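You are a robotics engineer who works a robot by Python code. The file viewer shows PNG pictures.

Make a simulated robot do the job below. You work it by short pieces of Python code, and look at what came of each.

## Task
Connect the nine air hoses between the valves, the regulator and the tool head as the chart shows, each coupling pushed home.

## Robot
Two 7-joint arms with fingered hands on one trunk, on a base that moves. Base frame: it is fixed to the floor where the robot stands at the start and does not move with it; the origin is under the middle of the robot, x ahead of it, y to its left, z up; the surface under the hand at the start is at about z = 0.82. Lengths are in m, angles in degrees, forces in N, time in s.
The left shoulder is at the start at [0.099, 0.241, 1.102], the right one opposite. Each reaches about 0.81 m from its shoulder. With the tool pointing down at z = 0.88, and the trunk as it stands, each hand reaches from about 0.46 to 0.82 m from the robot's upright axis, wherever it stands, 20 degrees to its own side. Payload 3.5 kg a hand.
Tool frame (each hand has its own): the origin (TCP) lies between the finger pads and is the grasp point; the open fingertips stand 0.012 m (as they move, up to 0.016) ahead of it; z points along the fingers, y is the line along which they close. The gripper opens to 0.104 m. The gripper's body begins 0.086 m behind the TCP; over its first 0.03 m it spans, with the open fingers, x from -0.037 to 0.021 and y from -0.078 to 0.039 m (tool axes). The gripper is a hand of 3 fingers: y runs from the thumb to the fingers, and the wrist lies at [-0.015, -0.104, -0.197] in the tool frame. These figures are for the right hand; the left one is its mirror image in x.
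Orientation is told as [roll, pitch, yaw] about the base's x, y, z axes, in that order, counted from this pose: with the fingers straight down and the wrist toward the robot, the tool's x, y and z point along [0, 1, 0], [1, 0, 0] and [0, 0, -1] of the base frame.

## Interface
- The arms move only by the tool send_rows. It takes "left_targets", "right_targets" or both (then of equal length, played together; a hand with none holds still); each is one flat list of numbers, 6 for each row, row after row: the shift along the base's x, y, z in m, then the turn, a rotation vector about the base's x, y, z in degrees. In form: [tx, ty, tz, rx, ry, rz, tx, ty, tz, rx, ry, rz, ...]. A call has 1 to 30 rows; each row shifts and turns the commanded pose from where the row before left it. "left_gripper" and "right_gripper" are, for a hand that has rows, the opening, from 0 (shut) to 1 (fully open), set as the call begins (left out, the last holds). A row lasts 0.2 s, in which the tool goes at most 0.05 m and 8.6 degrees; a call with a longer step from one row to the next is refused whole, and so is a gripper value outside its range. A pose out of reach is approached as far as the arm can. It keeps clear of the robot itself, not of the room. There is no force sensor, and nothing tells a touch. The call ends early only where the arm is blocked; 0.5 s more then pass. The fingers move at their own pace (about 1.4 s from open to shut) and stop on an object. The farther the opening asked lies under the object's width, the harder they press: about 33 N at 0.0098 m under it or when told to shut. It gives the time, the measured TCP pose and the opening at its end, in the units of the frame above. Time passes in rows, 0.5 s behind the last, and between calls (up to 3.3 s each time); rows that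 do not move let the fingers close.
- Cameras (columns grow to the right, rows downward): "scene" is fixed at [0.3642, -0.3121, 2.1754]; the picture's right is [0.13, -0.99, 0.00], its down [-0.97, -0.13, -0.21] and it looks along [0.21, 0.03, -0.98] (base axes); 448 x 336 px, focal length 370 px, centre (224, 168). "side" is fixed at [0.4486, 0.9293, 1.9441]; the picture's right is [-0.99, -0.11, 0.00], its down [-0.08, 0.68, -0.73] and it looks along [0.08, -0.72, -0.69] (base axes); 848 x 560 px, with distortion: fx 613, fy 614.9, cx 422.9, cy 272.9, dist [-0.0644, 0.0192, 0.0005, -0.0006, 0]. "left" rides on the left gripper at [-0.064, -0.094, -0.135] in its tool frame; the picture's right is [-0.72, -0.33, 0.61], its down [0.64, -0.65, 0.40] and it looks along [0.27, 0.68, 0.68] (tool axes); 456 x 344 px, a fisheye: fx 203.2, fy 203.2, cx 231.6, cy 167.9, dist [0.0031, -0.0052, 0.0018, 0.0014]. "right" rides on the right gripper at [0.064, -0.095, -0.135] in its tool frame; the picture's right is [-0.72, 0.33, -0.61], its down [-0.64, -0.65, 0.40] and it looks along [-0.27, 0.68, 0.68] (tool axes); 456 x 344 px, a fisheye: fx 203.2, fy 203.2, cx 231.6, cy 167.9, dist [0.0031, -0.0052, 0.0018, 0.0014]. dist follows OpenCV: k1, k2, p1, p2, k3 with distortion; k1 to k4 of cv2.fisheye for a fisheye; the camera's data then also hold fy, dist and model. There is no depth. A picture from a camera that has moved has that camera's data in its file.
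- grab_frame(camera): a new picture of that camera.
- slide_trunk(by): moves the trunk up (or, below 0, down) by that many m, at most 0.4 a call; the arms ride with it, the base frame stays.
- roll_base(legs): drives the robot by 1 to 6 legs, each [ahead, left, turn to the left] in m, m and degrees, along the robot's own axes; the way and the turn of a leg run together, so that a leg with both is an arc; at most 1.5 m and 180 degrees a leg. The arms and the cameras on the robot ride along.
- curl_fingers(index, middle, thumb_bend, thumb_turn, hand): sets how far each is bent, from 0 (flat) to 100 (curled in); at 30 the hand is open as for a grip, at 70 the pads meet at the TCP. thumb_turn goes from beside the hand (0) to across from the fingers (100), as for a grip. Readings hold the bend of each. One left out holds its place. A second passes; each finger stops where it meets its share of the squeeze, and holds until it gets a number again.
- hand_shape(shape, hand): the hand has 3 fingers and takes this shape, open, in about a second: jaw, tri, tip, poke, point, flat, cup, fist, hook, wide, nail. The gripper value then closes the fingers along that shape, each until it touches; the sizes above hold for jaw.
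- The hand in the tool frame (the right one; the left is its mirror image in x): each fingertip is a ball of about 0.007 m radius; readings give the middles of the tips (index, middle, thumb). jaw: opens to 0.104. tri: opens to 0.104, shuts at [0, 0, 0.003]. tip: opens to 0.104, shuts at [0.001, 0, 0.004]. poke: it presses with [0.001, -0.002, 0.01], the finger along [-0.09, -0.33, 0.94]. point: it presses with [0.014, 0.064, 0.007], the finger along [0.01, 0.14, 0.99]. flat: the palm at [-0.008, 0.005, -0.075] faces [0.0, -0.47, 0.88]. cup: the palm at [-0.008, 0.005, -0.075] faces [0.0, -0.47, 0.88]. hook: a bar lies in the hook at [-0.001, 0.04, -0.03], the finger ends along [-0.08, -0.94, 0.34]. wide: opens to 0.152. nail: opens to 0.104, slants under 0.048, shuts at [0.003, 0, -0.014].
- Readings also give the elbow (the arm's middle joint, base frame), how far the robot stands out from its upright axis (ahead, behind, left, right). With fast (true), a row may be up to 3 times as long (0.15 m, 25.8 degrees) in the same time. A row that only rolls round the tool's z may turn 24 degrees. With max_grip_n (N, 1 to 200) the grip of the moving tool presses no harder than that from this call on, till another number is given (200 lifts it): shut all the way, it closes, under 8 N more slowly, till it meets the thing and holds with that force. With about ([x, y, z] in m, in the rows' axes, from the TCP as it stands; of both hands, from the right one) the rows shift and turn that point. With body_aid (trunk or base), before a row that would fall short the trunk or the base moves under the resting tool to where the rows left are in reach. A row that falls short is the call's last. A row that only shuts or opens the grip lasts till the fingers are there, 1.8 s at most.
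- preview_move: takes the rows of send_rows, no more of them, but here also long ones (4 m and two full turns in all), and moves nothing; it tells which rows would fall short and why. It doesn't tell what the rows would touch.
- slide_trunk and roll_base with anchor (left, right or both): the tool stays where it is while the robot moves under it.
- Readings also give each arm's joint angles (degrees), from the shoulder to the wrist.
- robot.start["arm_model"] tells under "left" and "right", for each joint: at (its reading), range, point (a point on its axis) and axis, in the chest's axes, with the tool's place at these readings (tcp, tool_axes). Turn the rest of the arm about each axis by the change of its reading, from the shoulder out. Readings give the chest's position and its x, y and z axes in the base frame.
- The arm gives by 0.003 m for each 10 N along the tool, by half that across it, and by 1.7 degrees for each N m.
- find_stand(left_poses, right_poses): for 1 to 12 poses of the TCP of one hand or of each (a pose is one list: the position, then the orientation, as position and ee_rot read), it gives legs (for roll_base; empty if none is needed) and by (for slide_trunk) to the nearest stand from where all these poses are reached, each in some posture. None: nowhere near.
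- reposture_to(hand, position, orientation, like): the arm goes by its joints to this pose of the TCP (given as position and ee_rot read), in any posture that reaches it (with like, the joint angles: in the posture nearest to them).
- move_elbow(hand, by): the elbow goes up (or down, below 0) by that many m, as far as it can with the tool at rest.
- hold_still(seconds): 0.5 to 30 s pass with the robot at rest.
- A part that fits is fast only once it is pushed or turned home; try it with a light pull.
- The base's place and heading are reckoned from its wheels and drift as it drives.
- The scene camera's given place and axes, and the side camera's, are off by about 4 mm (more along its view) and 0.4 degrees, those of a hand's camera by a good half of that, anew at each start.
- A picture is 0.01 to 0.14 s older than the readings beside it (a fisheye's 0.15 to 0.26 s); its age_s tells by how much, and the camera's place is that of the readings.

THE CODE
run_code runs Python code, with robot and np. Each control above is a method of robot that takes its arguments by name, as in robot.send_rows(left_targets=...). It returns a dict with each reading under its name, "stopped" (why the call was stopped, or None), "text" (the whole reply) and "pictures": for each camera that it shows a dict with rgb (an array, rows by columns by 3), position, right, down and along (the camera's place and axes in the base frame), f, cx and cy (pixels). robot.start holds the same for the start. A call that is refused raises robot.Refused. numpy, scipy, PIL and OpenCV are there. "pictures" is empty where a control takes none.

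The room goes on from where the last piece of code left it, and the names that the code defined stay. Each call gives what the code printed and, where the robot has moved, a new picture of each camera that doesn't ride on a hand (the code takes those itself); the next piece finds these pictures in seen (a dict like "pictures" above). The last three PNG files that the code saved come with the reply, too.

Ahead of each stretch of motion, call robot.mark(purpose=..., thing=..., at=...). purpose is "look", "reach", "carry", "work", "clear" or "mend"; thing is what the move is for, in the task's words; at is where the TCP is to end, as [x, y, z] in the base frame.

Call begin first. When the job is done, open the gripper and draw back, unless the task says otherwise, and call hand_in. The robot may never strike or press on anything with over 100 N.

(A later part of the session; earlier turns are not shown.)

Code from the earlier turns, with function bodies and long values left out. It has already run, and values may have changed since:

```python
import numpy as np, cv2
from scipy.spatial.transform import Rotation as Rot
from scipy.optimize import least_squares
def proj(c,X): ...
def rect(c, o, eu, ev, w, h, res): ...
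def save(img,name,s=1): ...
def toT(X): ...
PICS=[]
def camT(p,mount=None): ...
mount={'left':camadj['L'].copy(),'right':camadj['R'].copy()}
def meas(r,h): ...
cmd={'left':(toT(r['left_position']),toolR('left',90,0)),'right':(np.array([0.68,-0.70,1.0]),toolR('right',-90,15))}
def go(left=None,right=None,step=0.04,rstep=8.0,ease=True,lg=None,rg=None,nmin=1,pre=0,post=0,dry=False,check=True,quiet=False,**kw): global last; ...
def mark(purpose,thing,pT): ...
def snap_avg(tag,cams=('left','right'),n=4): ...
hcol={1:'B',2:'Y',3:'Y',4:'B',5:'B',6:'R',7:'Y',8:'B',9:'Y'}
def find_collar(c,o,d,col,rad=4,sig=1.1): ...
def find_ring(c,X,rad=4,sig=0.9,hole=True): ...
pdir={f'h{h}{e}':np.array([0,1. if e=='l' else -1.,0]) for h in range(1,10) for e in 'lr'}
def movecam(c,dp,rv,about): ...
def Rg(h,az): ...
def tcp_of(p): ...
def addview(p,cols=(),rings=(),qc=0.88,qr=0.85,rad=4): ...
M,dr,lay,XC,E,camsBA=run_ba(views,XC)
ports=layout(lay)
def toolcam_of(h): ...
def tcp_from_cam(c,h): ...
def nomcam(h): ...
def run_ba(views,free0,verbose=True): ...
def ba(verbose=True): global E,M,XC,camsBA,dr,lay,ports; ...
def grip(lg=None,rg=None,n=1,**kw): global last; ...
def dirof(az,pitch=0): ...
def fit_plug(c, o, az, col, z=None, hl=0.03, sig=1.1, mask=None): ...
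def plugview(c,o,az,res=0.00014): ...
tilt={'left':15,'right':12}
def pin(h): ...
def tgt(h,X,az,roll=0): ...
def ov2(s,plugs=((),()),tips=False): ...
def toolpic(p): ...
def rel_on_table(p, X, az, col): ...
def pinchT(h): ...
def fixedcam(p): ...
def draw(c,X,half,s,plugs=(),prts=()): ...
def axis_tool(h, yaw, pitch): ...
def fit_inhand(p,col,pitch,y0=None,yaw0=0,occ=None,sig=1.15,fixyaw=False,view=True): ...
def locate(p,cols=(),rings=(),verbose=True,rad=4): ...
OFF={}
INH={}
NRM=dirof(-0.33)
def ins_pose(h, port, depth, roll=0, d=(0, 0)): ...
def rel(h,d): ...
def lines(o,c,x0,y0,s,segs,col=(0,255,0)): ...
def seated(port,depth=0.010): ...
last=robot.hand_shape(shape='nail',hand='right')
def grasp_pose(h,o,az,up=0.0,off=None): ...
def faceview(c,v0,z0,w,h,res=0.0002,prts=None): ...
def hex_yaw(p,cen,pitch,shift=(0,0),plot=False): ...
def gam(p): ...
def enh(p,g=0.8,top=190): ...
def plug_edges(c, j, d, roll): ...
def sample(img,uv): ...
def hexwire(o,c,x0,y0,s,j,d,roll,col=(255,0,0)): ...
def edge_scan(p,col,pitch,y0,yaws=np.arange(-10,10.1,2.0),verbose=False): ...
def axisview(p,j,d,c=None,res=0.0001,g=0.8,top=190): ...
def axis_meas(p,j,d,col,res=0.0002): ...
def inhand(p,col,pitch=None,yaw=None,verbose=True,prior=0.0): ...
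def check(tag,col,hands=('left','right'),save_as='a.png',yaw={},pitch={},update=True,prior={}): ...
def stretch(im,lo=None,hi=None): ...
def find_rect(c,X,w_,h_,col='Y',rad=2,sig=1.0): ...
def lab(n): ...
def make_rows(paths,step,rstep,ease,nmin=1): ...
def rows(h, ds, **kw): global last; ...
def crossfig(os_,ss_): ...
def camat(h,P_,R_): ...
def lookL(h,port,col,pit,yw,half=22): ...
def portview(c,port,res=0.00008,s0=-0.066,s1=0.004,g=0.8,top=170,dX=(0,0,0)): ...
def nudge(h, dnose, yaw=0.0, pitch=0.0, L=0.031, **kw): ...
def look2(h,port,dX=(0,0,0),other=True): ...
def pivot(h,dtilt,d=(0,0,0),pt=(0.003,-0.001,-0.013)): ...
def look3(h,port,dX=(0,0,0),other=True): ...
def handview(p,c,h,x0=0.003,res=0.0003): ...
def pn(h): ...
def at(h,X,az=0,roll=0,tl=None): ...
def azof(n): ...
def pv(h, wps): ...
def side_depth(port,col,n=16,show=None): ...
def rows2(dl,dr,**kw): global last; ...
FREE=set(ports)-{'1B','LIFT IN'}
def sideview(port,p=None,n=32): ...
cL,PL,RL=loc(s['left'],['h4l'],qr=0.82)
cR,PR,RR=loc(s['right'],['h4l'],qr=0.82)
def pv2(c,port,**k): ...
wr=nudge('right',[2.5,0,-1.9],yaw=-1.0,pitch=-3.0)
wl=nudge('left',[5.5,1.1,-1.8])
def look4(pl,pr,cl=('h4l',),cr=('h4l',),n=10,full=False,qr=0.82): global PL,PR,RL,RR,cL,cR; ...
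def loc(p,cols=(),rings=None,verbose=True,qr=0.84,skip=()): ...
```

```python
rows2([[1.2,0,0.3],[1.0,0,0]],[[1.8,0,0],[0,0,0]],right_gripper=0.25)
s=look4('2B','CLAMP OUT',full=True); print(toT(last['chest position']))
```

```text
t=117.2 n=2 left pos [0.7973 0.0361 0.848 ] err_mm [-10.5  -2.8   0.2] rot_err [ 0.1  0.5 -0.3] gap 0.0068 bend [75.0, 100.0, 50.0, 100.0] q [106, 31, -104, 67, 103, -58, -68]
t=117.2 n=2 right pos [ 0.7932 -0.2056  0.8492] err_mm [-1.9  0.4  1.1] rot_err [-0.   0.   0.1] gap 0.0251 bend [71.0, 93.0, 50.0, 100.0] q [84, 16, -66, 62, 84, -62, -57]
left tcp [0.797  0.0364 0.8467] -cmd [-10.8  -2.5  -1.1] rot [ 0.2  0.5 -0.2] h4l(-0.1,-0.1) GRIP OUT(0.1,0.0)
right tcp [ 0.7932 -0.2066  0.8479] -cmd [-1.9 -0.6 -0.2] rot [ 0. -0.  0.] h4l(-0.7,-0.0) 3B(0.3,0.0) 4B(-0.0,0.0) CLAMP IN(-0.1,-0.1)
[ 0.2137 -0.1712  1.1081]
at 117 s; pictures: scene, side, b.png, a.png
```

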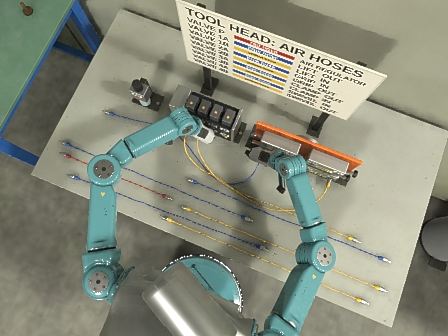

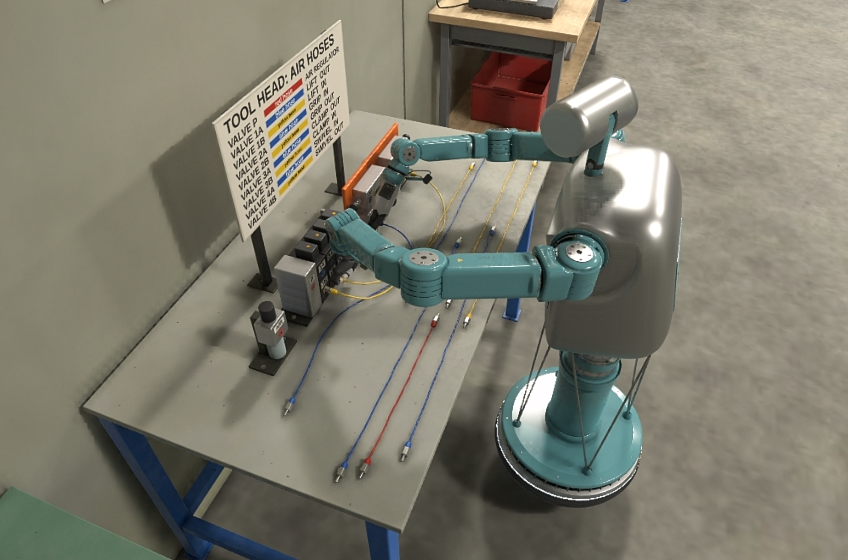

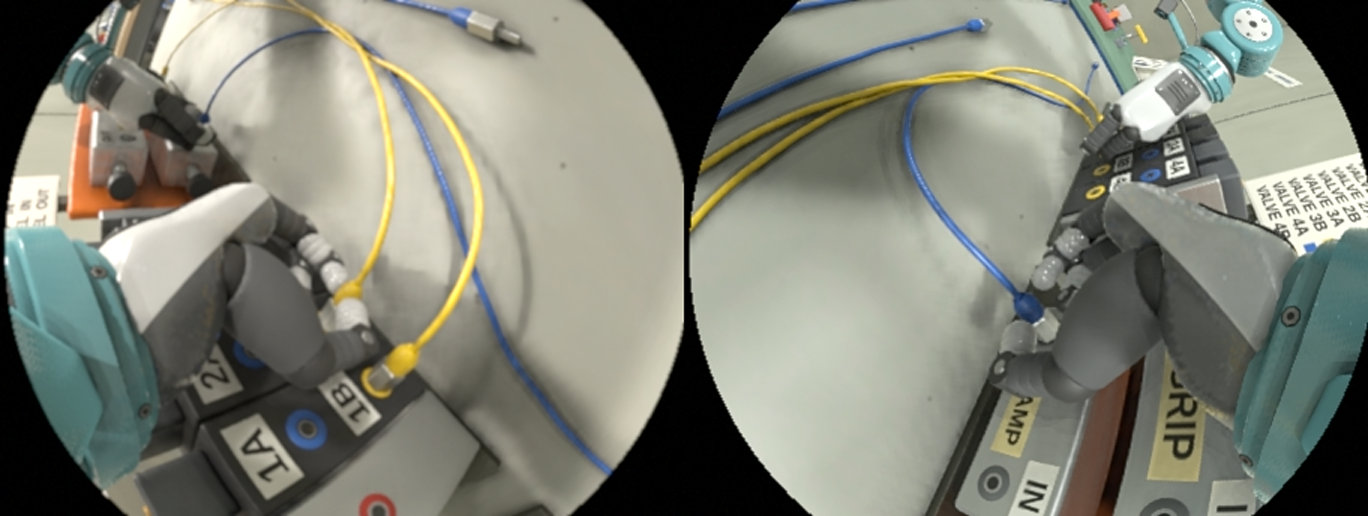

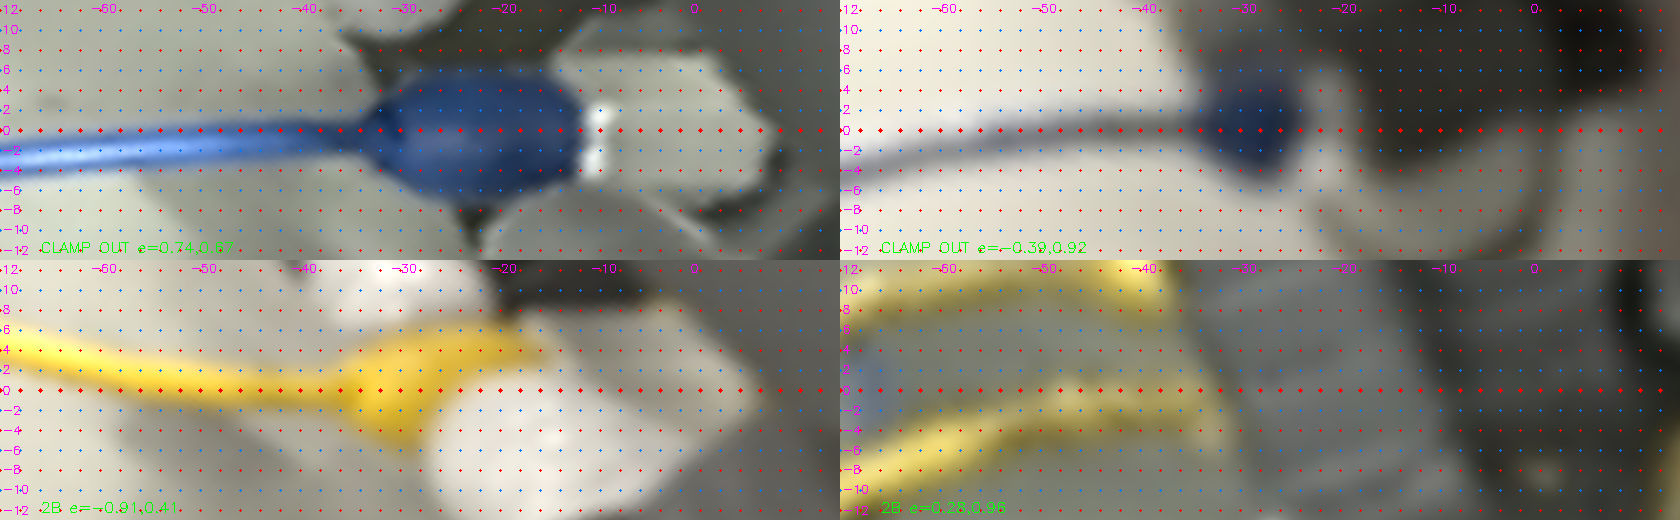

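```python
loc.__defaults__=((),None,True,0.78,())
FREE-={'CLAMP OUT','2B'}
rows('left',[[-5,-0.5,0],[-4,-0.5,0],[-3,0,0]])
s=look4('2B',None,qr=0.78)
tilt['left']=tilt['right']=23
L1=(cmd['left'][0]+[-0.018,-0.006,0.04],cmd['left'][1]); L2=at('left',[0.68,0.0,0.90],50,-6); L3=grasp_pose('left',XC['h4l'],azof('h4l'),up=0.03)
R1=(cmd['right'][0]+[-0.025,-0.005,0.04],cmd['right'][1]); R2=at('right',[0.69,-0.45,0.92],-40); R3=grasp_pose('right',XC['h4r'],azof('h4r'),up=0.03)
print(azof('h4l'),azof('h4r'))
print(pv('left',[L1,L2,L3,grasp_pose('left',XC['h4l'],azof('h4l')),at('left',[0.69,0.05,0.91],45),at('left',ports['1A']+[-0.045,0,0],tl=20),at('left',ports['1A']+[-0.015,0,0],tl=20)]))
print(pv('right',[R1,R2,R3,grasp_pose('right',XC['h4r'],azof('h4r')),at('right',[0.68,-0.52,0.9],-45),at('right',ports['LIFT OUT']+[-0.045,0,0],tl=20),at('right',ports['LIFT OUT']+[-0.015,0,0],tl=20)]))
```

```text
t=118.2 n=3 left pos [0.7961 0.0375 0.8491] err_mm [ 0.4 -0.4  1.3] rot_err [-0.1  0.   0.2] gap 0.0061 bend [74.0, 100.0, 50.0, 100.0] q [106, 32, -104, 70, 101, -57, -66]
left tcp [0.7953 0.0378 0.8474] -cmd [-0.4 -0.1 -0.4] rot [ 0.  -0.1  0.1] h4l(0.1,0.2) GRIP OUT(0.1,-0.1)
right tcp [ 0.7948 -0.2066  0.8461] -cmd [-0.3 -0.5 -2. ] rot [-0.   0.1 -0.1] h4l(-0.6,0.1) 3B(0.3,0.1) 4A(-0.1,0.1) 4B(-0.0,0.1) CLAMP IN(0.0,-0.2)
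90.0 -90.0
every row is in reach
left fingertips at the last pose, as now bent (base frame): [[0.787, -0.132, 0.915], [0.785, -0.12, 0.962], [0.793, -0.111, 0.917]]
every row is in reach
right fingertips at the last pose, as now bent (base frame): [[0.681, -0.542, 0.859], [0.674, -0.565, 0.894], [0.67, -0.582, 0.861]]
at 118 s; pictures: scene, side, a.png
```

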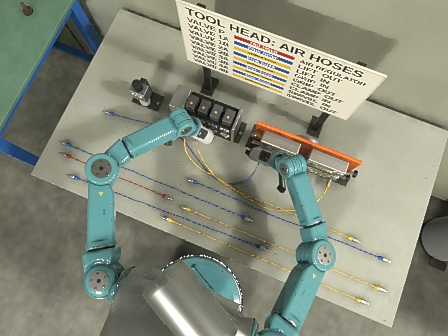

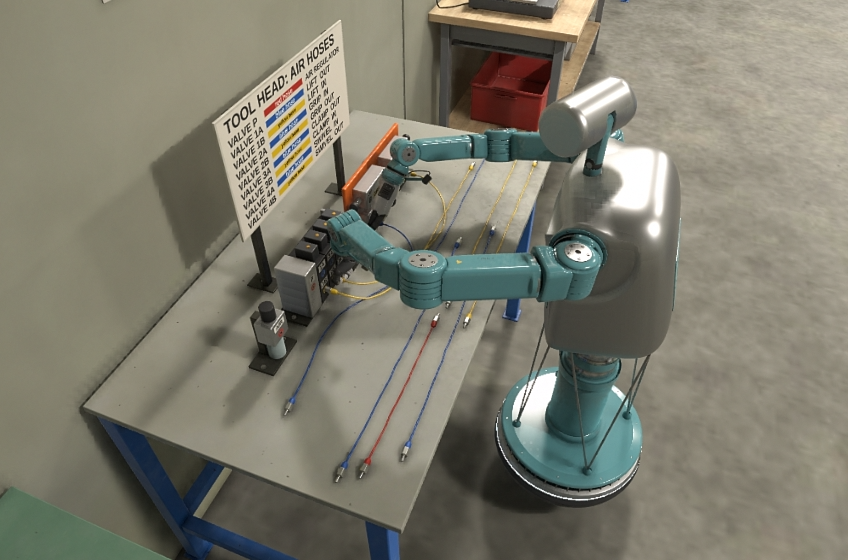

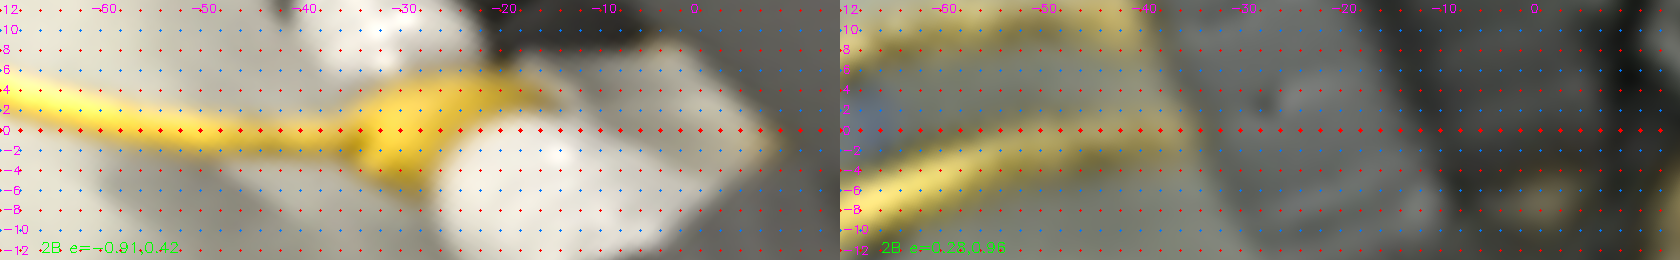

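```python
mark('clear','yellow hose plug at VALVE 2B',L1[0])
rows2([[1.6,0,0],[0,0,0],[-1,-2,7]],[[0,0,2],[-2,0,5],[-4,0,7]],left_gripper=0.19,max_grip_n=200)
mark('reach','blue hose plugs for VALVE 1A and LIFT OUT',L3[0])
go(left=[L1,L2,L3],right=[R1,R2,R3],step=0.045,lg=0.23,rg=0.23)
def hover_look(nl,nr,cl=(),cr=()):
    global cL,PL,RL,cR,PR,RR
    s=snap_avg('hover',('left','right'),n=6); out={}; ims=[]
    cL,PL,RL=loc(s['left'],cl); cR,PR,RR=loc(s['right'],cr)
    for h,n,c,P_ in(('left',nl,cL,PL),('right',nr,cR,PR)):
        if n is None: continue
        o,az,q=fit_plug(c,XC[n],azof(n),hcol[int(n[1])]); print(n,o,'moved',((o-XC[n])*1000).round(1),'az %.1f q %.2f'%(az,q)); out[h]=(o,az,P_-cmd[h][0]); ims.append(plugview(enh(c),o,az))
    save(np.hstack([enh(s['left'])['rgb'],enh(s['right'])['rgb']]),'b.png',1.5); save(np.hstack(ims),'a.png'); return out
hv=hover_look('h4l','h4r',['h6r','h7l'],['h7r','h9r'])
save(np.hstack([side_depth('2B','Y'),side_depth('CLAMP OUT','B'),side_depth('LIFT IN','Y')]),'c.png')
```

```text
t=120.2 n=3 left pos [0.7938 0.0339 0.8564] err_mm [-2.5 -1.9  1.6] rot_err [-0.1  0.   0.1] gap 0.0202 bend [72.0, 94.0, 50.0, 100.0] q [108, 32, -106, 70, 103, -57, -65]
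t=120.2 n=3 right pos [ 0.7866 -0.2051  0.8622] err_mm [-2.6  1.   0.1] rot_err [-0.   0.1  0.1] gap 0.0251 bend [71.0, 93.0, 50.0, 100.0] q [85, 17, -66, 66, 84, -63, -54]
t=124.3 n=18 left pos [ 0.6166 -0.0059  0.8461] err_mm [-1.   0.6  2.5] rot_err [0.1 0.  0. ] gap 0.0234 bend [71.0, 93.0, 50.0, 100.0] q [110, 30, -112, 126, 49, -97, 91]
t=124.3 n=18 right pos [ 0.612  -0.7392  0.8428] err_mm [-2.3  0.6 -0.8] rot_err [ 0.1 -0.  -0.1] gap 0.0248 bend [71.0, 93.0, 50.0, 100.0] q [64, 95, -67, 109, 49, -46, 27]
left tcp [ 0.6159 -0.0077  0.8446] -cmd [-1.7 -1.3  1. ] rot [0.1 0.1 0. ] h6r(-0.0,0.2) h7l(0.3,-0.3) 3A(-0.0,-0.0) 3B(0.1,0.1) 4A(-0.1,-0.0) 4B(-0.0,-0.0)
right tcp [ 0.6129 -0.7393  0.8428] -cmd [-1.3  0.5 -0.8] rot [ 0.2  0.  -0. ] h7r(-0.1,-0.0)
h4l [ 0.6179 -0.0159  0.8256] moved [0.3 0.4 0. ] az 87.8 q 0.95
h4r [ 0.6142 -0.7301  0.8257] moved [-0.  -0.2  0. ] az -88.4 q 0.93
2B side depth 12.8 res 0.12 q 0.66
CLAMP OUT side depth 14.4 res 0.75 q 0.75
LIFT IN side depth 12.4 res 0.26 q 0.86
at 124 s; pictures: scene, side, b.png, a.png, c.png
```

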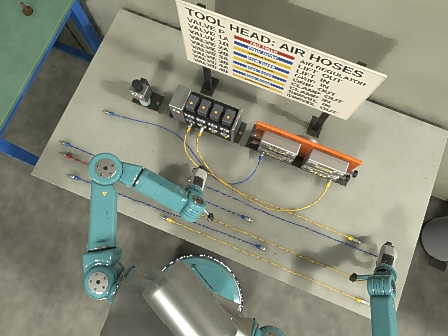

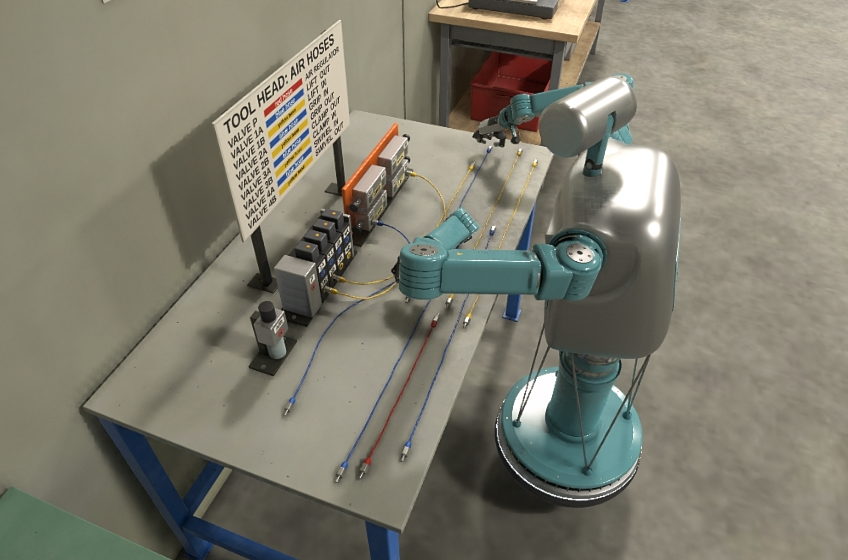

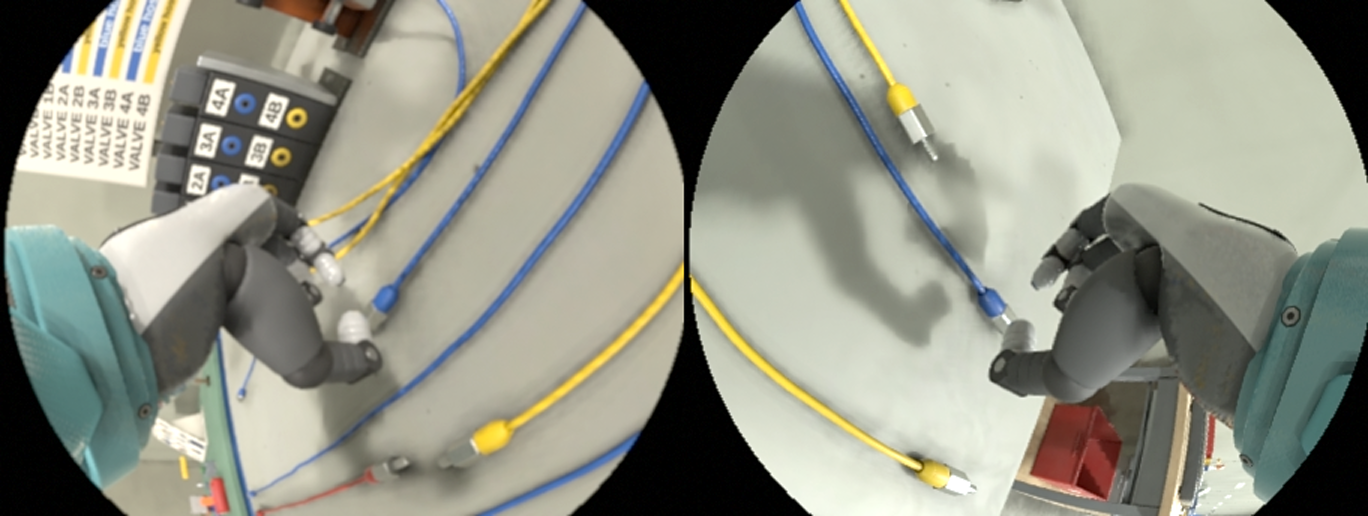

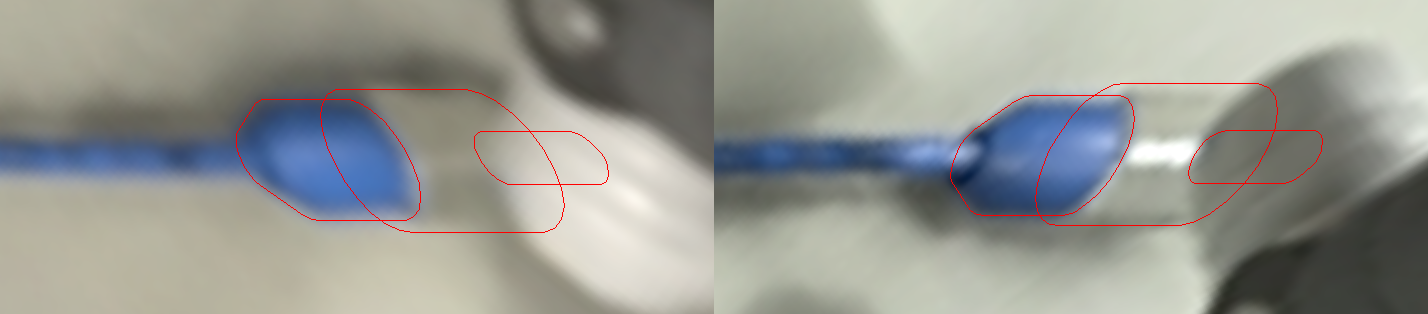

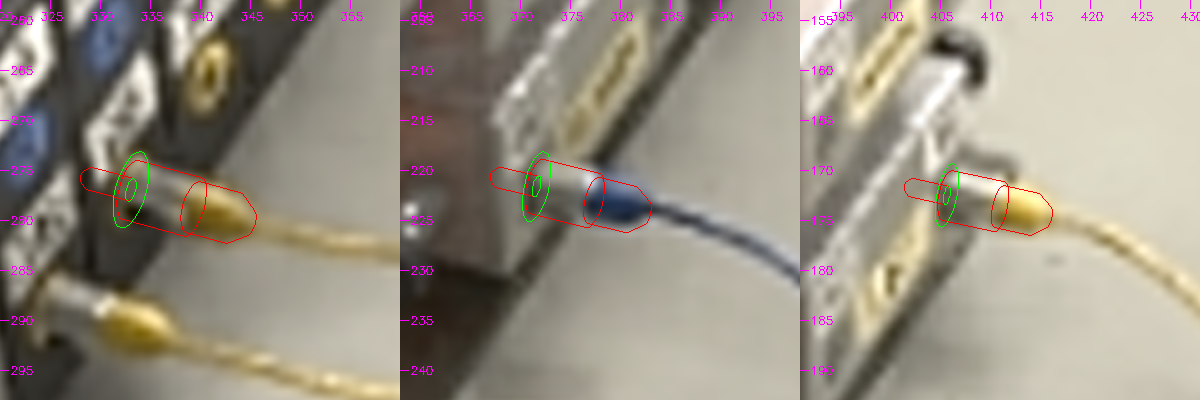

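```python
def pick(hv,col,thing):
    w={h:[grasp_pose(h,o,az,up=-0.0005,off=np.array([off[0],off[1],0.5*off[2]]))] for h,(o,az,off) in hv.items()}
    mark('reach',thing,next(iter(w.values()))[0][0])
    go(**w,nmin=4,quiet=True); grip(0 if 'left' in w else None,0 if 'right' in w else None,max_grip_n=6)
    s=snap_avg('closed',tuple(w),n=4); ims=[]
    for h in w:
        j,d=inhand(s[h],col[h] if isinstance(col,dict) else col); ims.append(axisview(s[h],j,d)); INH[h]=(j,d); print(h,j,d)
    save(np.hstack(ims),'c.png')
    assert all(0.0055<last[h+'_finger_gap']<0.0125 for h in w)
def sag(h,deg=3.5):
    j,d=INH[h]; R_=cmd[h][1]; a=R_@d; ax=np.cross(a,[0,0,1.]); d2=R_.T@Rot.from_rotvec(ax/np.linalg.norm(ax)*np.radians(deg)).apply(a); INH[h]=(j+0.006*(d2-d),d2)
def lift(hs):
    st=[[0,0,6],[0,0,8],[0,0,8]]; rows2(st if 'left' in hs else None,st if 'right' in hs else None,max_grip_n=9)
    assert all(0.005<last[h+'_finger_gap'] for h in hs)
    for h in hs: sag(h)
pick(hv,'B','blue hose plugs')
OFF['left']=np.array([-0.002,-0.001,0.001]); OFF['right']=np.array([-0.001,-0.001,-0.0008])
mark('carry','blue hose to VALVE 1A and LIFT OUT',ports['1A']+[-0.036,0,-0.01])
lift(['left','right'])
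wl=ins_pose('left','1A',-0.006); wr=ins_pose('right','LIFT OUT',-0.006)
go(left=[at('left',[0.635,-0.005,0.885],78),at('left',[0.69,0.05,0.92],42),at('left',[0.745,0.076,0.916],8,tl=20),wl],
   right=[at('right',[0.625,-0.66,0.885],-80),at('right',[0.68,-0.50,0.905],-45),at('right',[0.738,-0.39,0.888],-8,tl=20),wr],max_grip_n=10)
s=look4('1A','LIFT OUT',cl=('h5r','h7l'),cr=('h5r',),full=True,qr=0.78)
```

```text
t=126.4 n=0 left pos [ 0.6203 -0.005   0.816 ] err_mm [ 0.2 -0.1  3.4] rot_err [ 0.2 -0.2  0.2] gap 0.0151 bend [74.0, 93.0, 50.0, 100.0] q [106, 30, -115, 124, 43, -94, 91]
t=126.4 n=0 right pos [ 0.6145 -0.7407  0.817 ] err_mm [-1.3 -0.3  3.5] rot_err [ 0.1 -0.2  0.1] gap 0.0129 bend [74.0, 93.0, 50.0, 100.0] q [61, 93, -69, 106, 46, -41, 29]
   tips [[-0.003, 0.0124, -0.0139], [0.0087, -0.0037, -0.0473], [-0.0024, -0.0139, -0.0152]]
   tips [[0.0031, 0.0119, -0.0138], [-0.0086, -0.004, -0.047], [0.002, -0.0141, -0.0149]]
   left off [-1.9  0.  -2. ] y0 -0.8 | hose t 0.6 0.8 sil -10.0 (0.27) | yaw hose 2.0 long 8.1 -> 5.1 q 0.94
left [ 0.0002 -0.0004 -0.0142] [0.9169 0.0882 0.3892]
   right off [ 3.   0.  -0.4] y0 -1.1 | hose t 0.3 0.2 sil -10.0 (0.55) | yaw hose -1.3 long 7.1 -> 4.0 q 0.93
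right [ 0.0009 -0.0007 -0.0126] [-0.9182  0.0701  0.3898]
Traceback (most recent call last):
  File "code129", line 17, in <module>
    pick(hv,'B','blue hose plugs')
    ~~~~^^^^^^^^^^^^^^^^^^^^^^^^^^
  File "code129", line 10, in pick
    assert all(0.0055<last[h+'_finger_gap']<0.0125 for h in w)
           ~~~^^^^^^^^^^^^^^^^^^^^^^^^^^^^^^^^^^^^^^^^^^^^^^^^
AssertionError
at 126 s; pictures: scene, side, c.png
```

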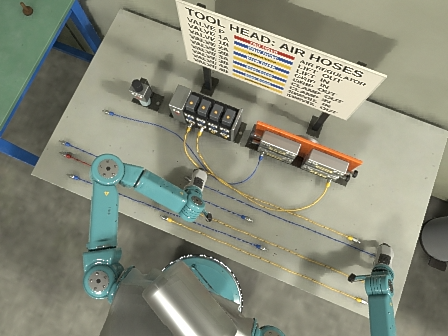

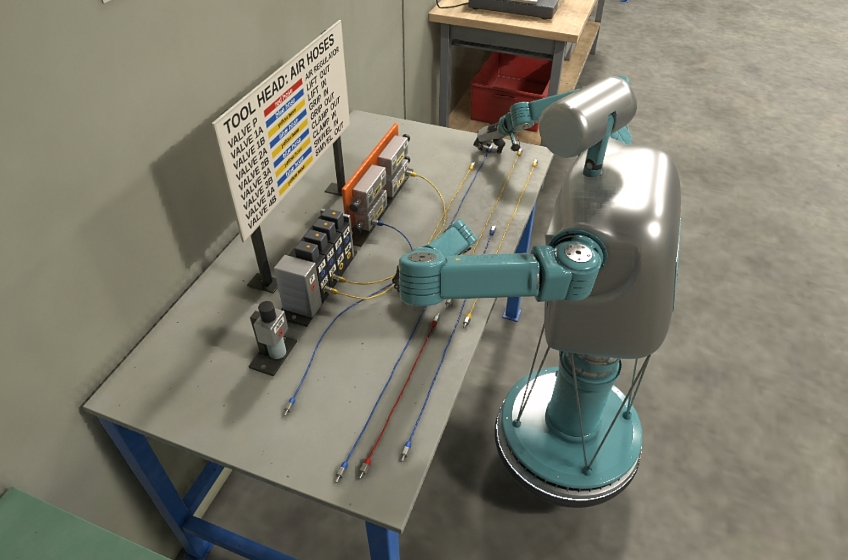

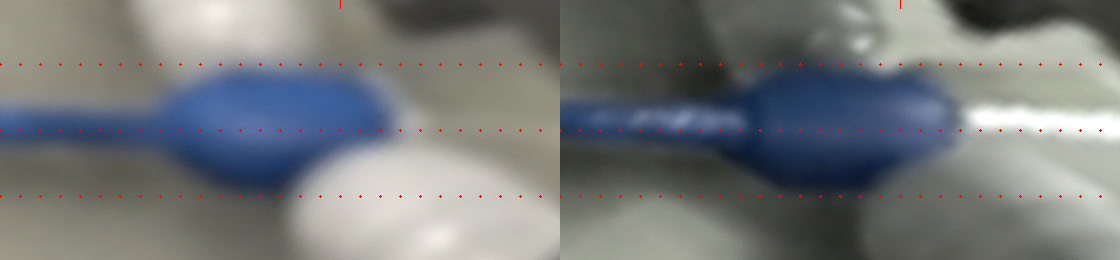

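```python
rows2([[0,0,1.5],[0,0,0]],[[0,0,1.5],[0,0,0]],max_grip_n=8)
def inh(hs,col):
    s=snap_avg('closed',tuple(hs),n=4); ims=[]
    for h in hs:
        j,d=inhand(s[h],col[h] if isinstance(col,dict) else col); ims.append(axisview(s[h],j,d)); INH[h]=(j,d); print(h,j,d,last[h+'_fingertips'])
    save(np.hstack(ims),'c.png')
inh(['left','right'],'B')
```

```text
t=127.4 n=2 left pos [ 0.6183 -0.0033  0.8159] err_mm [-1.7  1.5  1.8] rot_err [ 0.2  0.2 -0. ] gap 0.0105 bend [74.0, 98.0, 50.0, 100.0] q [106, 30, -115, 124, 44, -94, 91]
t=127.4 n=2 right pos [ 0.6142 -0.7401  0.8153] err_mm [-1.5  0.4  0.3] rot_err [0.1 0.  0.2] gap 0.0096 bend [74.0, 98.0, 50.0, 100.0] q [61, 94, -69, 106, 46, -42, 29]
   left off [-1.4  0.  -1.3] y0 -1.4 | hose t 0.1 0.2 sil -7.6 (0.02) | yaw hose 1.3 long -0.7 -> 0.2 q 0.95
left [ 0.0007 -0.0013 -0.0136] [0.9205 0.0043 0.3907] [[-0.0035, 0.0103, -0.0138], [0.0088, -0.0042, -0.0535], [-0.0023, -0.0132, -0.0153]]
   right off [0.6 0.  1.6] y0 -1.3 | hose t 0.6 0.7 sil -8.0 (0.10) | yaw hose 0.3 long 2.2 -> 1.3 q 0.93
right [-0.0015 -0.0012 -0.0106] [-0.9203  0.0229  0.3906] [[0.0042, 0.0105, -0.0139], [-0.0093, -0.0041, -0.0556], [0.0032, -0.0132, -0.0153]]
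at 127 s; pictures: scene, side, c.png
```

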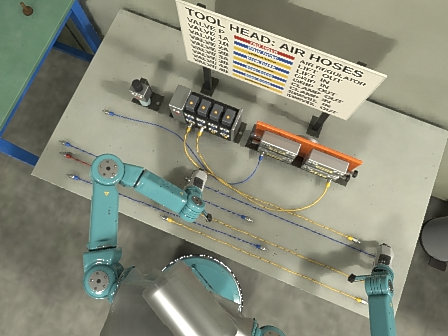

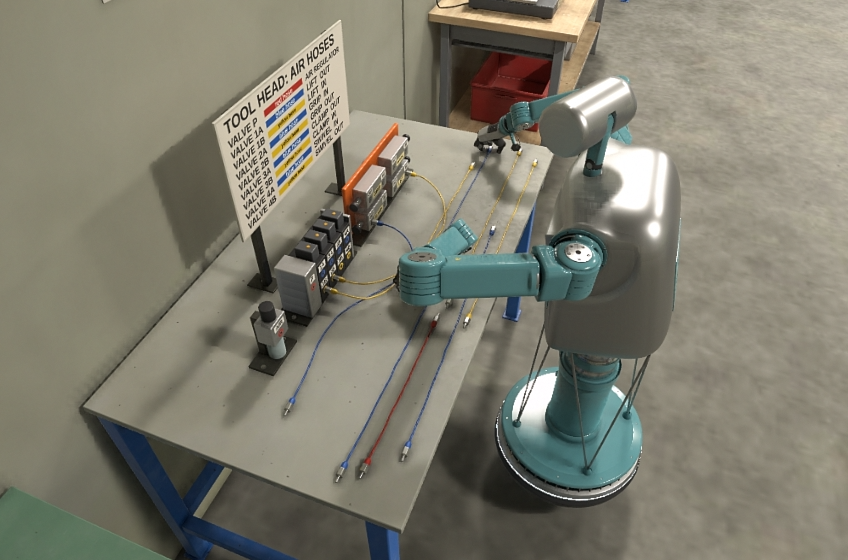

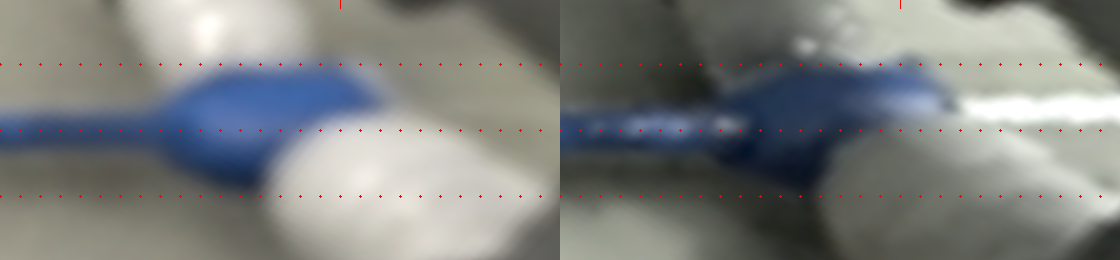

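```python
OFF['left']=np.array([-0.002,-0.001,0.001]); OFF['right']=np.array([-0.001,-0.001,-0.0008])
mark('carry','blue hose to VALVE 1A and LIFT OUT',ports['1A']+[-0.036,0,-0.01])
lift(['left','right'])
wl=ins_pose('left','1A',-0.006); wr=ins_pose('right','LIFT OUT',-0.006)
go(left=[at('left',[0.635,-0.005,0.885],78),at('left',[0.69,0.05,0.92],42),at('left',[0.745,0.076,0.916],8,tl=20),wl],
   right=[at('right',[0.625,-0.66,0.885],-80),at('right',[0.68,-0.50,0.905],-45),at('right',[0.738,-0.39,0.888],-8,tl=20),wr],max_grip_n=10)
s=look4('1A','LIFT OUT',cl=('h5r','h7l'),cr=('h5r',),full=True,qr=0.78)
```

```text
t=128.6 n=3 left pos [ 0.6185 -0.0053  0.8387] err_mm [-1.5 -0.5  2.6] rot_err [ 0.2  0.2 -0. ] gap 0.0099 bend [74.0, 98.0, 50.0, 100.0] q [110, 30, -113, 126, 47, -95, 90]
t=128.6 n=3 right pos [ 0.6131 -0.7422  0.8373] err_mm [-2.6 -1.8  0.3] rot_err [-0.   0.1  0.2] gap 0.0089 bend [74.0, 99.0, 50.0, 100.0] q [62, 95, -67, 108, 50, -44, 25]
t=132.3 n=16 left pos [0.7807 0.0785 0.9015] err_mm [0.2 0.6 3. ] rot_err [-0.1 -0.1  0.2] gap 0.0081 bend [74.0, 100.0, 50.0, 100.0] q [108, 47, -101, 71, 128, -56, -84]
t=132.3 n=16 right pos [ 0.7738 -0.3759  0.846 ] err_mm [-1.9 -0.9 -1.4] rot_err [ 0.2 -0.2 -0. ] gap 0.0077 bend [75.0, 100.0, 50.0, 100.0] q [79, 41, -62, 76, 95, -63, -70]
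left tcp [0.7791 0.0786 0.8997] -cmd [-1.4  0.7  1.2] rot [-0.  -0.1  0.2] 3B(0.1,0.1) 4B(0.0,0.1) GRIP OUT(-0.0,-0.2) P(-0.1,-0.2)
right tcp [ 0.7741 -0.3757  0.8446] -cmd [-1.6 -0.7 -2.8] rot [ 0.1 -0.1 -0. ] GRIP OUT(-0.1,-0.0)
at 132 s; pictures: scene, side, b.png, a.png
```

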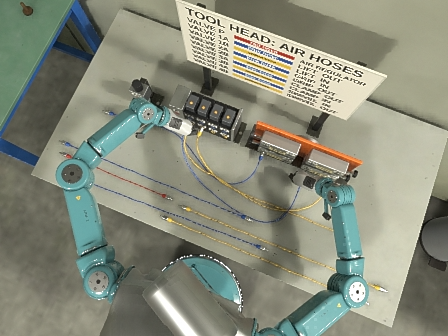

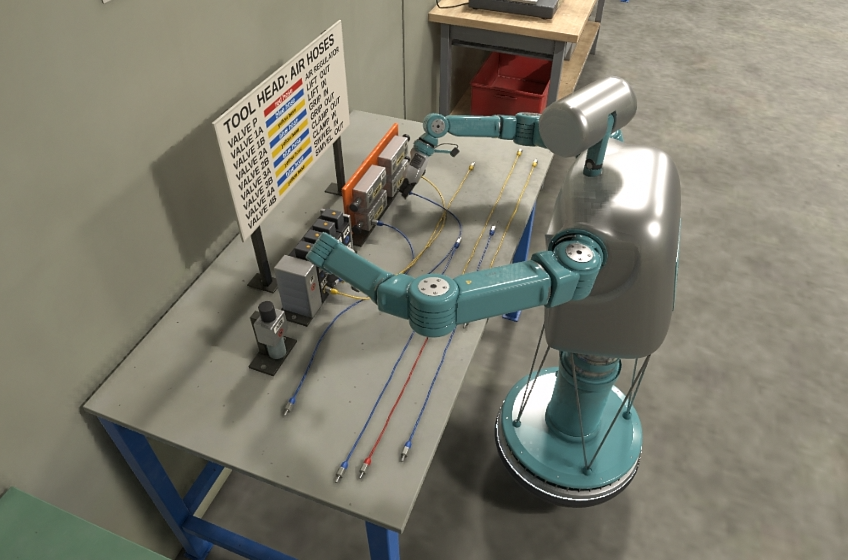

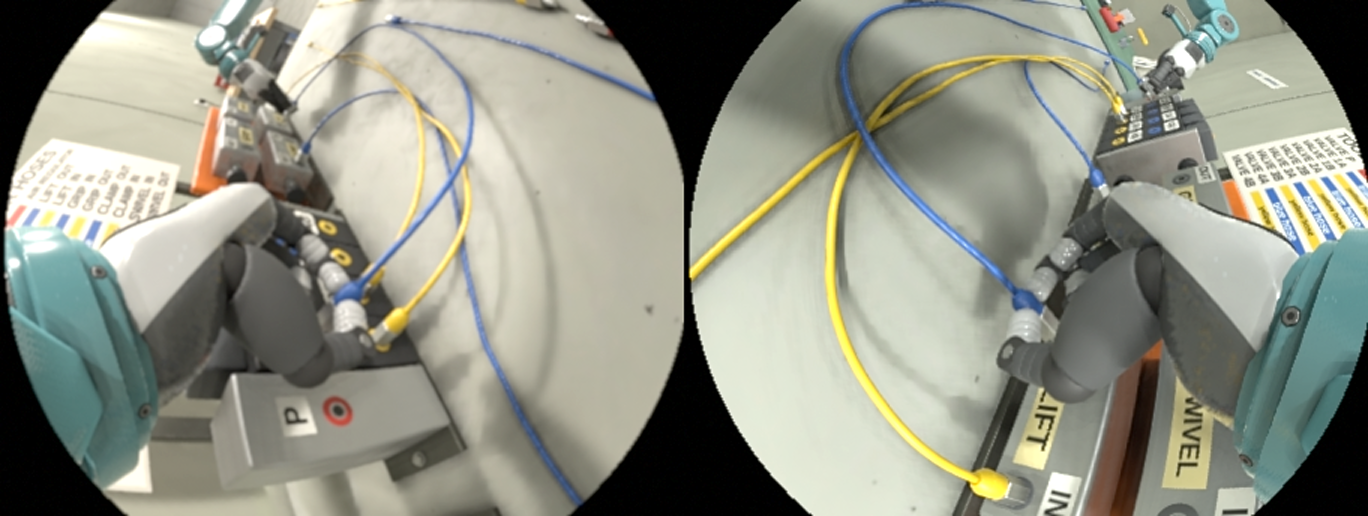

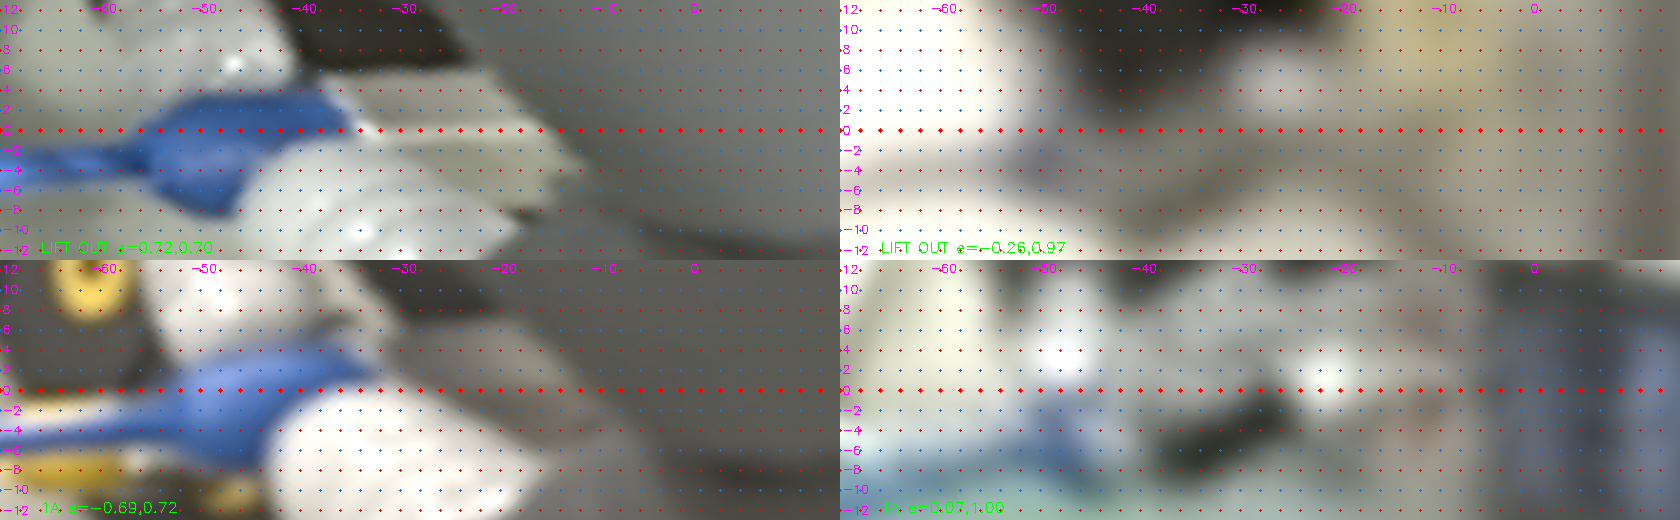

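```python
from scipy.special import erf
LAB=dict(hw=0.029,hh=0.0105,dz=0.0)
def labpt(n,sd): return lab(n)+np.array([0,sd*LAB['hw'],LAB['dz']])
def find_end(c,n,sd,res=0.00025,fit_h=False):
    X=labpt(n,sd); Wd=0.014; Hh=0.017
    Q=np.array([X+[0,a,b] for a in(-Wd,Wd) for b in(-Hh,Hh)]); uv=proj(c,Q); H,W=c['rgb'].shape[:2]
    if uv.min()<1 or uv[:,0].max()>W-2 or uv[:,1].max()>H-2 or np.hypot(*(uv-[231.6,167.9]).T).max()>222: return None
    f=rect(c,X+[0,Wd,Hh],[0,-1,0],[0,0,-1],2*Wd,2*Hh,res).astype(np.float32); y=((f[...,0]+f[...,1])/2-f[...,2])
    V,Z=np.meshgrid(Wd-(np.arange(y.shape[1])+.5)*res,Hh-(np.arange(y.shape[0])+.5)*res); m=(sd*V<0.0055)
    V,Z,y=V[m]*1000,Z[m]*1000,y[m]
    def mod(p):
        hh=p[4] if fit_h else LAB['hh']*1000
        return (1-erf(sd*(V-p[0])/p[2]))*(erf((Z-p[1]+hh)/p[3])-erf((Z-p[1]-hh)/p[3]))/4
    def r(p):
        A=np.stack([mod(p),np.ones(len(y))],1); return A@np.linalg.lstsq(A,y,rcond=None)[0]-y
    s_=least_squares(r,[0,0,1.5,1.5,10.5],loss='soft_l1',f_scale=5,bounds=([-5,-5,.3,.3,8],[5,5,6,6,13])); q=1-(s_.fun**2).sum()/((y-y.mean())**2).sum()
    return proj(c,X+[0,s_.x[0]*.001,s_.x[1]*.001]),q,s_.x
for k in(147,149,88,154):
    p=PICS[k]; c=loc(p,[],rings=['CLAMP OUT','CLAMP IN','GRIP IN','GRIP OUT'],qr=0.8)[0]
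    for n in('CLAMP','GRIP'):
        for sd in(1,-1):
            o=find_end(c,n,sd,fit_h=True)
            if o: print('   ',k,n,sd,round(o[1],2),o[2].round(2))
for n in('LIFT','SWIVEL'):
    o=find_end(cR,n,-1,fit_h=True); print(n,o)
```

```text
right tcp [ 0.7362 -0.3557  0.8418] -cmd [-39.5  19.4  -5.6] rot [ -0.4  -0.6 -88.6] CLAMP OUT(-0.0,-0.1) CLAMP IN(0.0,0.2)
    147 CLAMP 1 0.93 [ 0.15 -0.12  1.21  1.38  9.69]
    147 CLAMP -1 0.89 [-0.32 -0.26  1.28  1.45  9.76]
    147 GRIP -1 0.91 [0.09 0.62 1.16 1.2  9.73]
right tcp [ 0.7395 -0.3536  0.814 ] -cmd [-36.2  21.4 -33.4] rot [ -0.2  -0.7 -87.2] CLAMP OUT(-0.1,0.1) CLAMP IN(0.0,-0.1)
    149 CLAMP -1 0.89 [-0.54 -0.01  1.17  1.25  9.76]
    149 GRIP -1 0.91 [-0.49  0.83  1.15  1.21  9.7 ]
left tcp [ 0.7781 -0.2986  0.8603] -cmd [  -2.4 -376.5  -38.2] rot [-20.2   3.6   4.6] CLAMP OUT(-0.0,0.0)
    88 CLAMP 1 0.95 [-0.11 -0.17  1.35  1.51  9.69]
    88 CLAMP -1 0.33 [-5.    1.69  0.57  3.39  8.  ]
    88 GRIP 1 0.68 [ 2.1  -4.46  3.8   6.    8.  ]
    88 GRIP -1 0.1 [ 5.    2.29  6.    0.55 13.  ]
right tcp [ 0.7729 -0.2066  0.8471] -cmd [ -2.8 168.4  -0.4] rot [ 0.  -0.6  1. ] CLAMP IN(-0.1,-0.1)
    154 CLAMP 1 0.34 [-5. -5.  6.  6.  8.]
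    154 CLAMP -1 0.89 [-0.46 -0.04  1.08  1.29  9.82]
    154 GRIP 1 0.47 [-5.   -3.68  6.    2.58  8.  ]
LIFT (array([228.3641, 310.5122]), np.float64(0.9096852874592705), array([-1.3955, -0.3397,  1.3037,  1.6052,  9.6497]))
SWIVEL None
at 132 s; pictures: none, as the robot has not moved
```

```python
LAB.update(hw=0.02925,hh=0.00975,dz=0.0)
SEATED={'1B':'Y','LIFT IN':'Y','CLAMP OUT':'B','2B':'Y'}
def loc(p,cols=(),rings=None,verbose=True,qr=0.78,skip=()):
    h=p['name']; c0=camT(p,mount[h]); P1,R1=tcp_from_cam(c0,h); P2,R2=meas(p['read'],h); ob=[]; H,W=p['rgb'].shape[:2]
    def vis(X,Dm):
        w=X-c0['position']; D=np.linalg.norm(w); u=proj(c0,X)
        return (u,D) if (D<Dm and w@c0['along']>0.02 and 8<u[0]<W-8 and 6<u[1]<H-6 and np.hypot(u[0]-231.6,u[1]-167.9)<215) else None
    def tr(f,*a,**k):
        try: return f(*a,**k)
        except Exception: return None
    def add(n,X,o,q,a,b,v):
        if o and o[1]>q and np.linalg.norm(o[0]-v[0])<0.9+0.003*203/v[1]: ob.append((n,X,o[0],a,b))
    for n in cols:
        v=vis(XC[n],0.6)
        if v: add(n,XC[n],tr(find_collar,c0,XC[n]+0.007*pdir[n],pdir[n],hcol[int(n[1])],rad=4),0.92,0.35,0.0005,v)
    for n,col in SEATED.items():
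        j=ports[n]-0.0175*NRM; v=vis(j-0.007*NRM,0.45)
        if v and n not in skip: add('*'+n,j-0.007*NRM,tr(find_collar,c0,j,NRM,col,rad=4),0.9,0.35,0.0007,v)
    for n in (sorted(set(ports)-set(SEATED)) if rings is None else rings):
        v=vis(ports[n],0.6)
        if v and n not in skip: add(n,ports[n],tr(find_ring,c0,ports[n],rad=4),qr,0.18,0.0002,v)
    for n in('GRIP','CLAMP','SWIVEL','LIFT'):
        for sd in(1,-1):
            v=vis(labpt(n,sd),0.3)
            if v: add(n[:2]+'<>'[sd<0],labpt(n,sd),tr(find_end,c0,n,sd),0.86,0.2,0.0003,v)
    def f(x):
        c=movecam(c0,x[:3],x[3:],P1); P_=P1+x[:3]; R_=Rot.from_rotvec(x[3:]).as_matrix()@R1
        r=[x[:3]/0.001,x[3:]/0.0025,(P_-P2-[0,0,-0.0012])/0.001,Rot.from_matrix(R_@R2.T).as_rotvec()/0.0025]
        r+=[(proj(c,X)-u)/np.hypot(a,b*203/np.linalg.norm(X-c0['position'])) for n,X,u,a,b in ob]
        return np.concatenate(r)
    while True:
        x=least_squares(f,np.zeros(6),loss='soft_l1',f_scale=2,x_scale=0.001).x; c=movecam(c0,x[:3],x[3:],P1)
        e=[np.linalg.norm(proj(c,X)-u)/np.hypot(a,b*203/np.linalg.norm(X-c0['position'])) for n,X,u,a,b in ob]
        if ob and max(e)>3.5: ob.pop(int(np.argmax(e)))
        else: break
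    P_,R_=tcp_from_cam(c,h)
    if verbose: print(h,'tcp',P_,'-cmd',np.round((P_-cmd[h][0])*1000,1),'rot',np.round(np.degrees(Rot.from_matrix(R_@cmd[h][1].T).as_rotvec()),1),' '.join('%s(%.1f,%.1f)'%(n,*(proj(c,X)-u)) for n,X,u,a,b in ob))
    return c,P_,R_
def pinchoff(h,port,P_,R_):
    X=P_+R_@pn(h)-ports[port]; print('   %s pinch-port u %.1f v %.1f z %.1f'%(h,*(X*1000)))
def look4(pl,pr,cl=(),cr=(),n=10,full=False,side=False,cross=True):
    global cL,PL,RL,cR,PR,RR
    s=snap_avg('chk',('left','right'),n=n); ims=[]
    cL,PL,RL=loc(s['left'],cl,skip=(pl,pr)); cR,PR,RR=loc(s['right'],cr,skip=(pl,pr))
    if pr: ims.append(np.hstack([pv2(cR,pr),sideview(pr) if side else pv2(cL,pr)])); pinchoff('right',pr,PR,RR)
    if pl: ims.append(np.hstack([pv2(cL,pl),pv2(cR,pl)])); pinchoff('left',pl,PL,RL)
    if full: save(np.hstack([enh(s['left'])['rgb'],enh(s['right'])['rgb']]),'b.png',1.5)
    save(np.vstack(ims),'a.png'); return s
s=look4('1A','LIFT OUT',n=24,side=True)
save(np.hstack([draw(enh(cR),ports['1A']-0.02*NRM,16,20,[],[ports['1A'],ports['2A'],ports['P']]),draw(enh(cL),ports['LIFT OUT']-0.02*NRM,16,20,[],[ports['LIFT OUT']])]),'b.png')
```

```text
left tcp [0.7792 0.0785 0.8996] -cmd [-1.3  0.6  1.1] rot [-0.1 -0.1  0.2] *1B(-0.1,-0.3) 3B(0.1,0.1) 4B(0.0,0.1) GRIP OUT(-0.0,-0.2) P(-0.1,-0.1)
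right tcp [ 0.7748 -0.3746  0.8444] -cmd [-0.9  0.4 -3. ] rot [ 0.2 -0.1 -0. ] *LIFT IN(0.7,-0.2) *CLAMP OUT(-0.3,-0.4) 3A(0.1,0.0) 4A(0.2,-0.1) 4B(0.1,-0.1) GRIP OUT(-0.2,-0.1) GR<(-0.6,0.5) LI>(0.2,-0.1)
   right pinch-port u -42.3 v 1.7 z -2.3
   left pinch-port u -40.0 v 1.7 z -2.5
at 132 s; pictures: a.png, b.png
```

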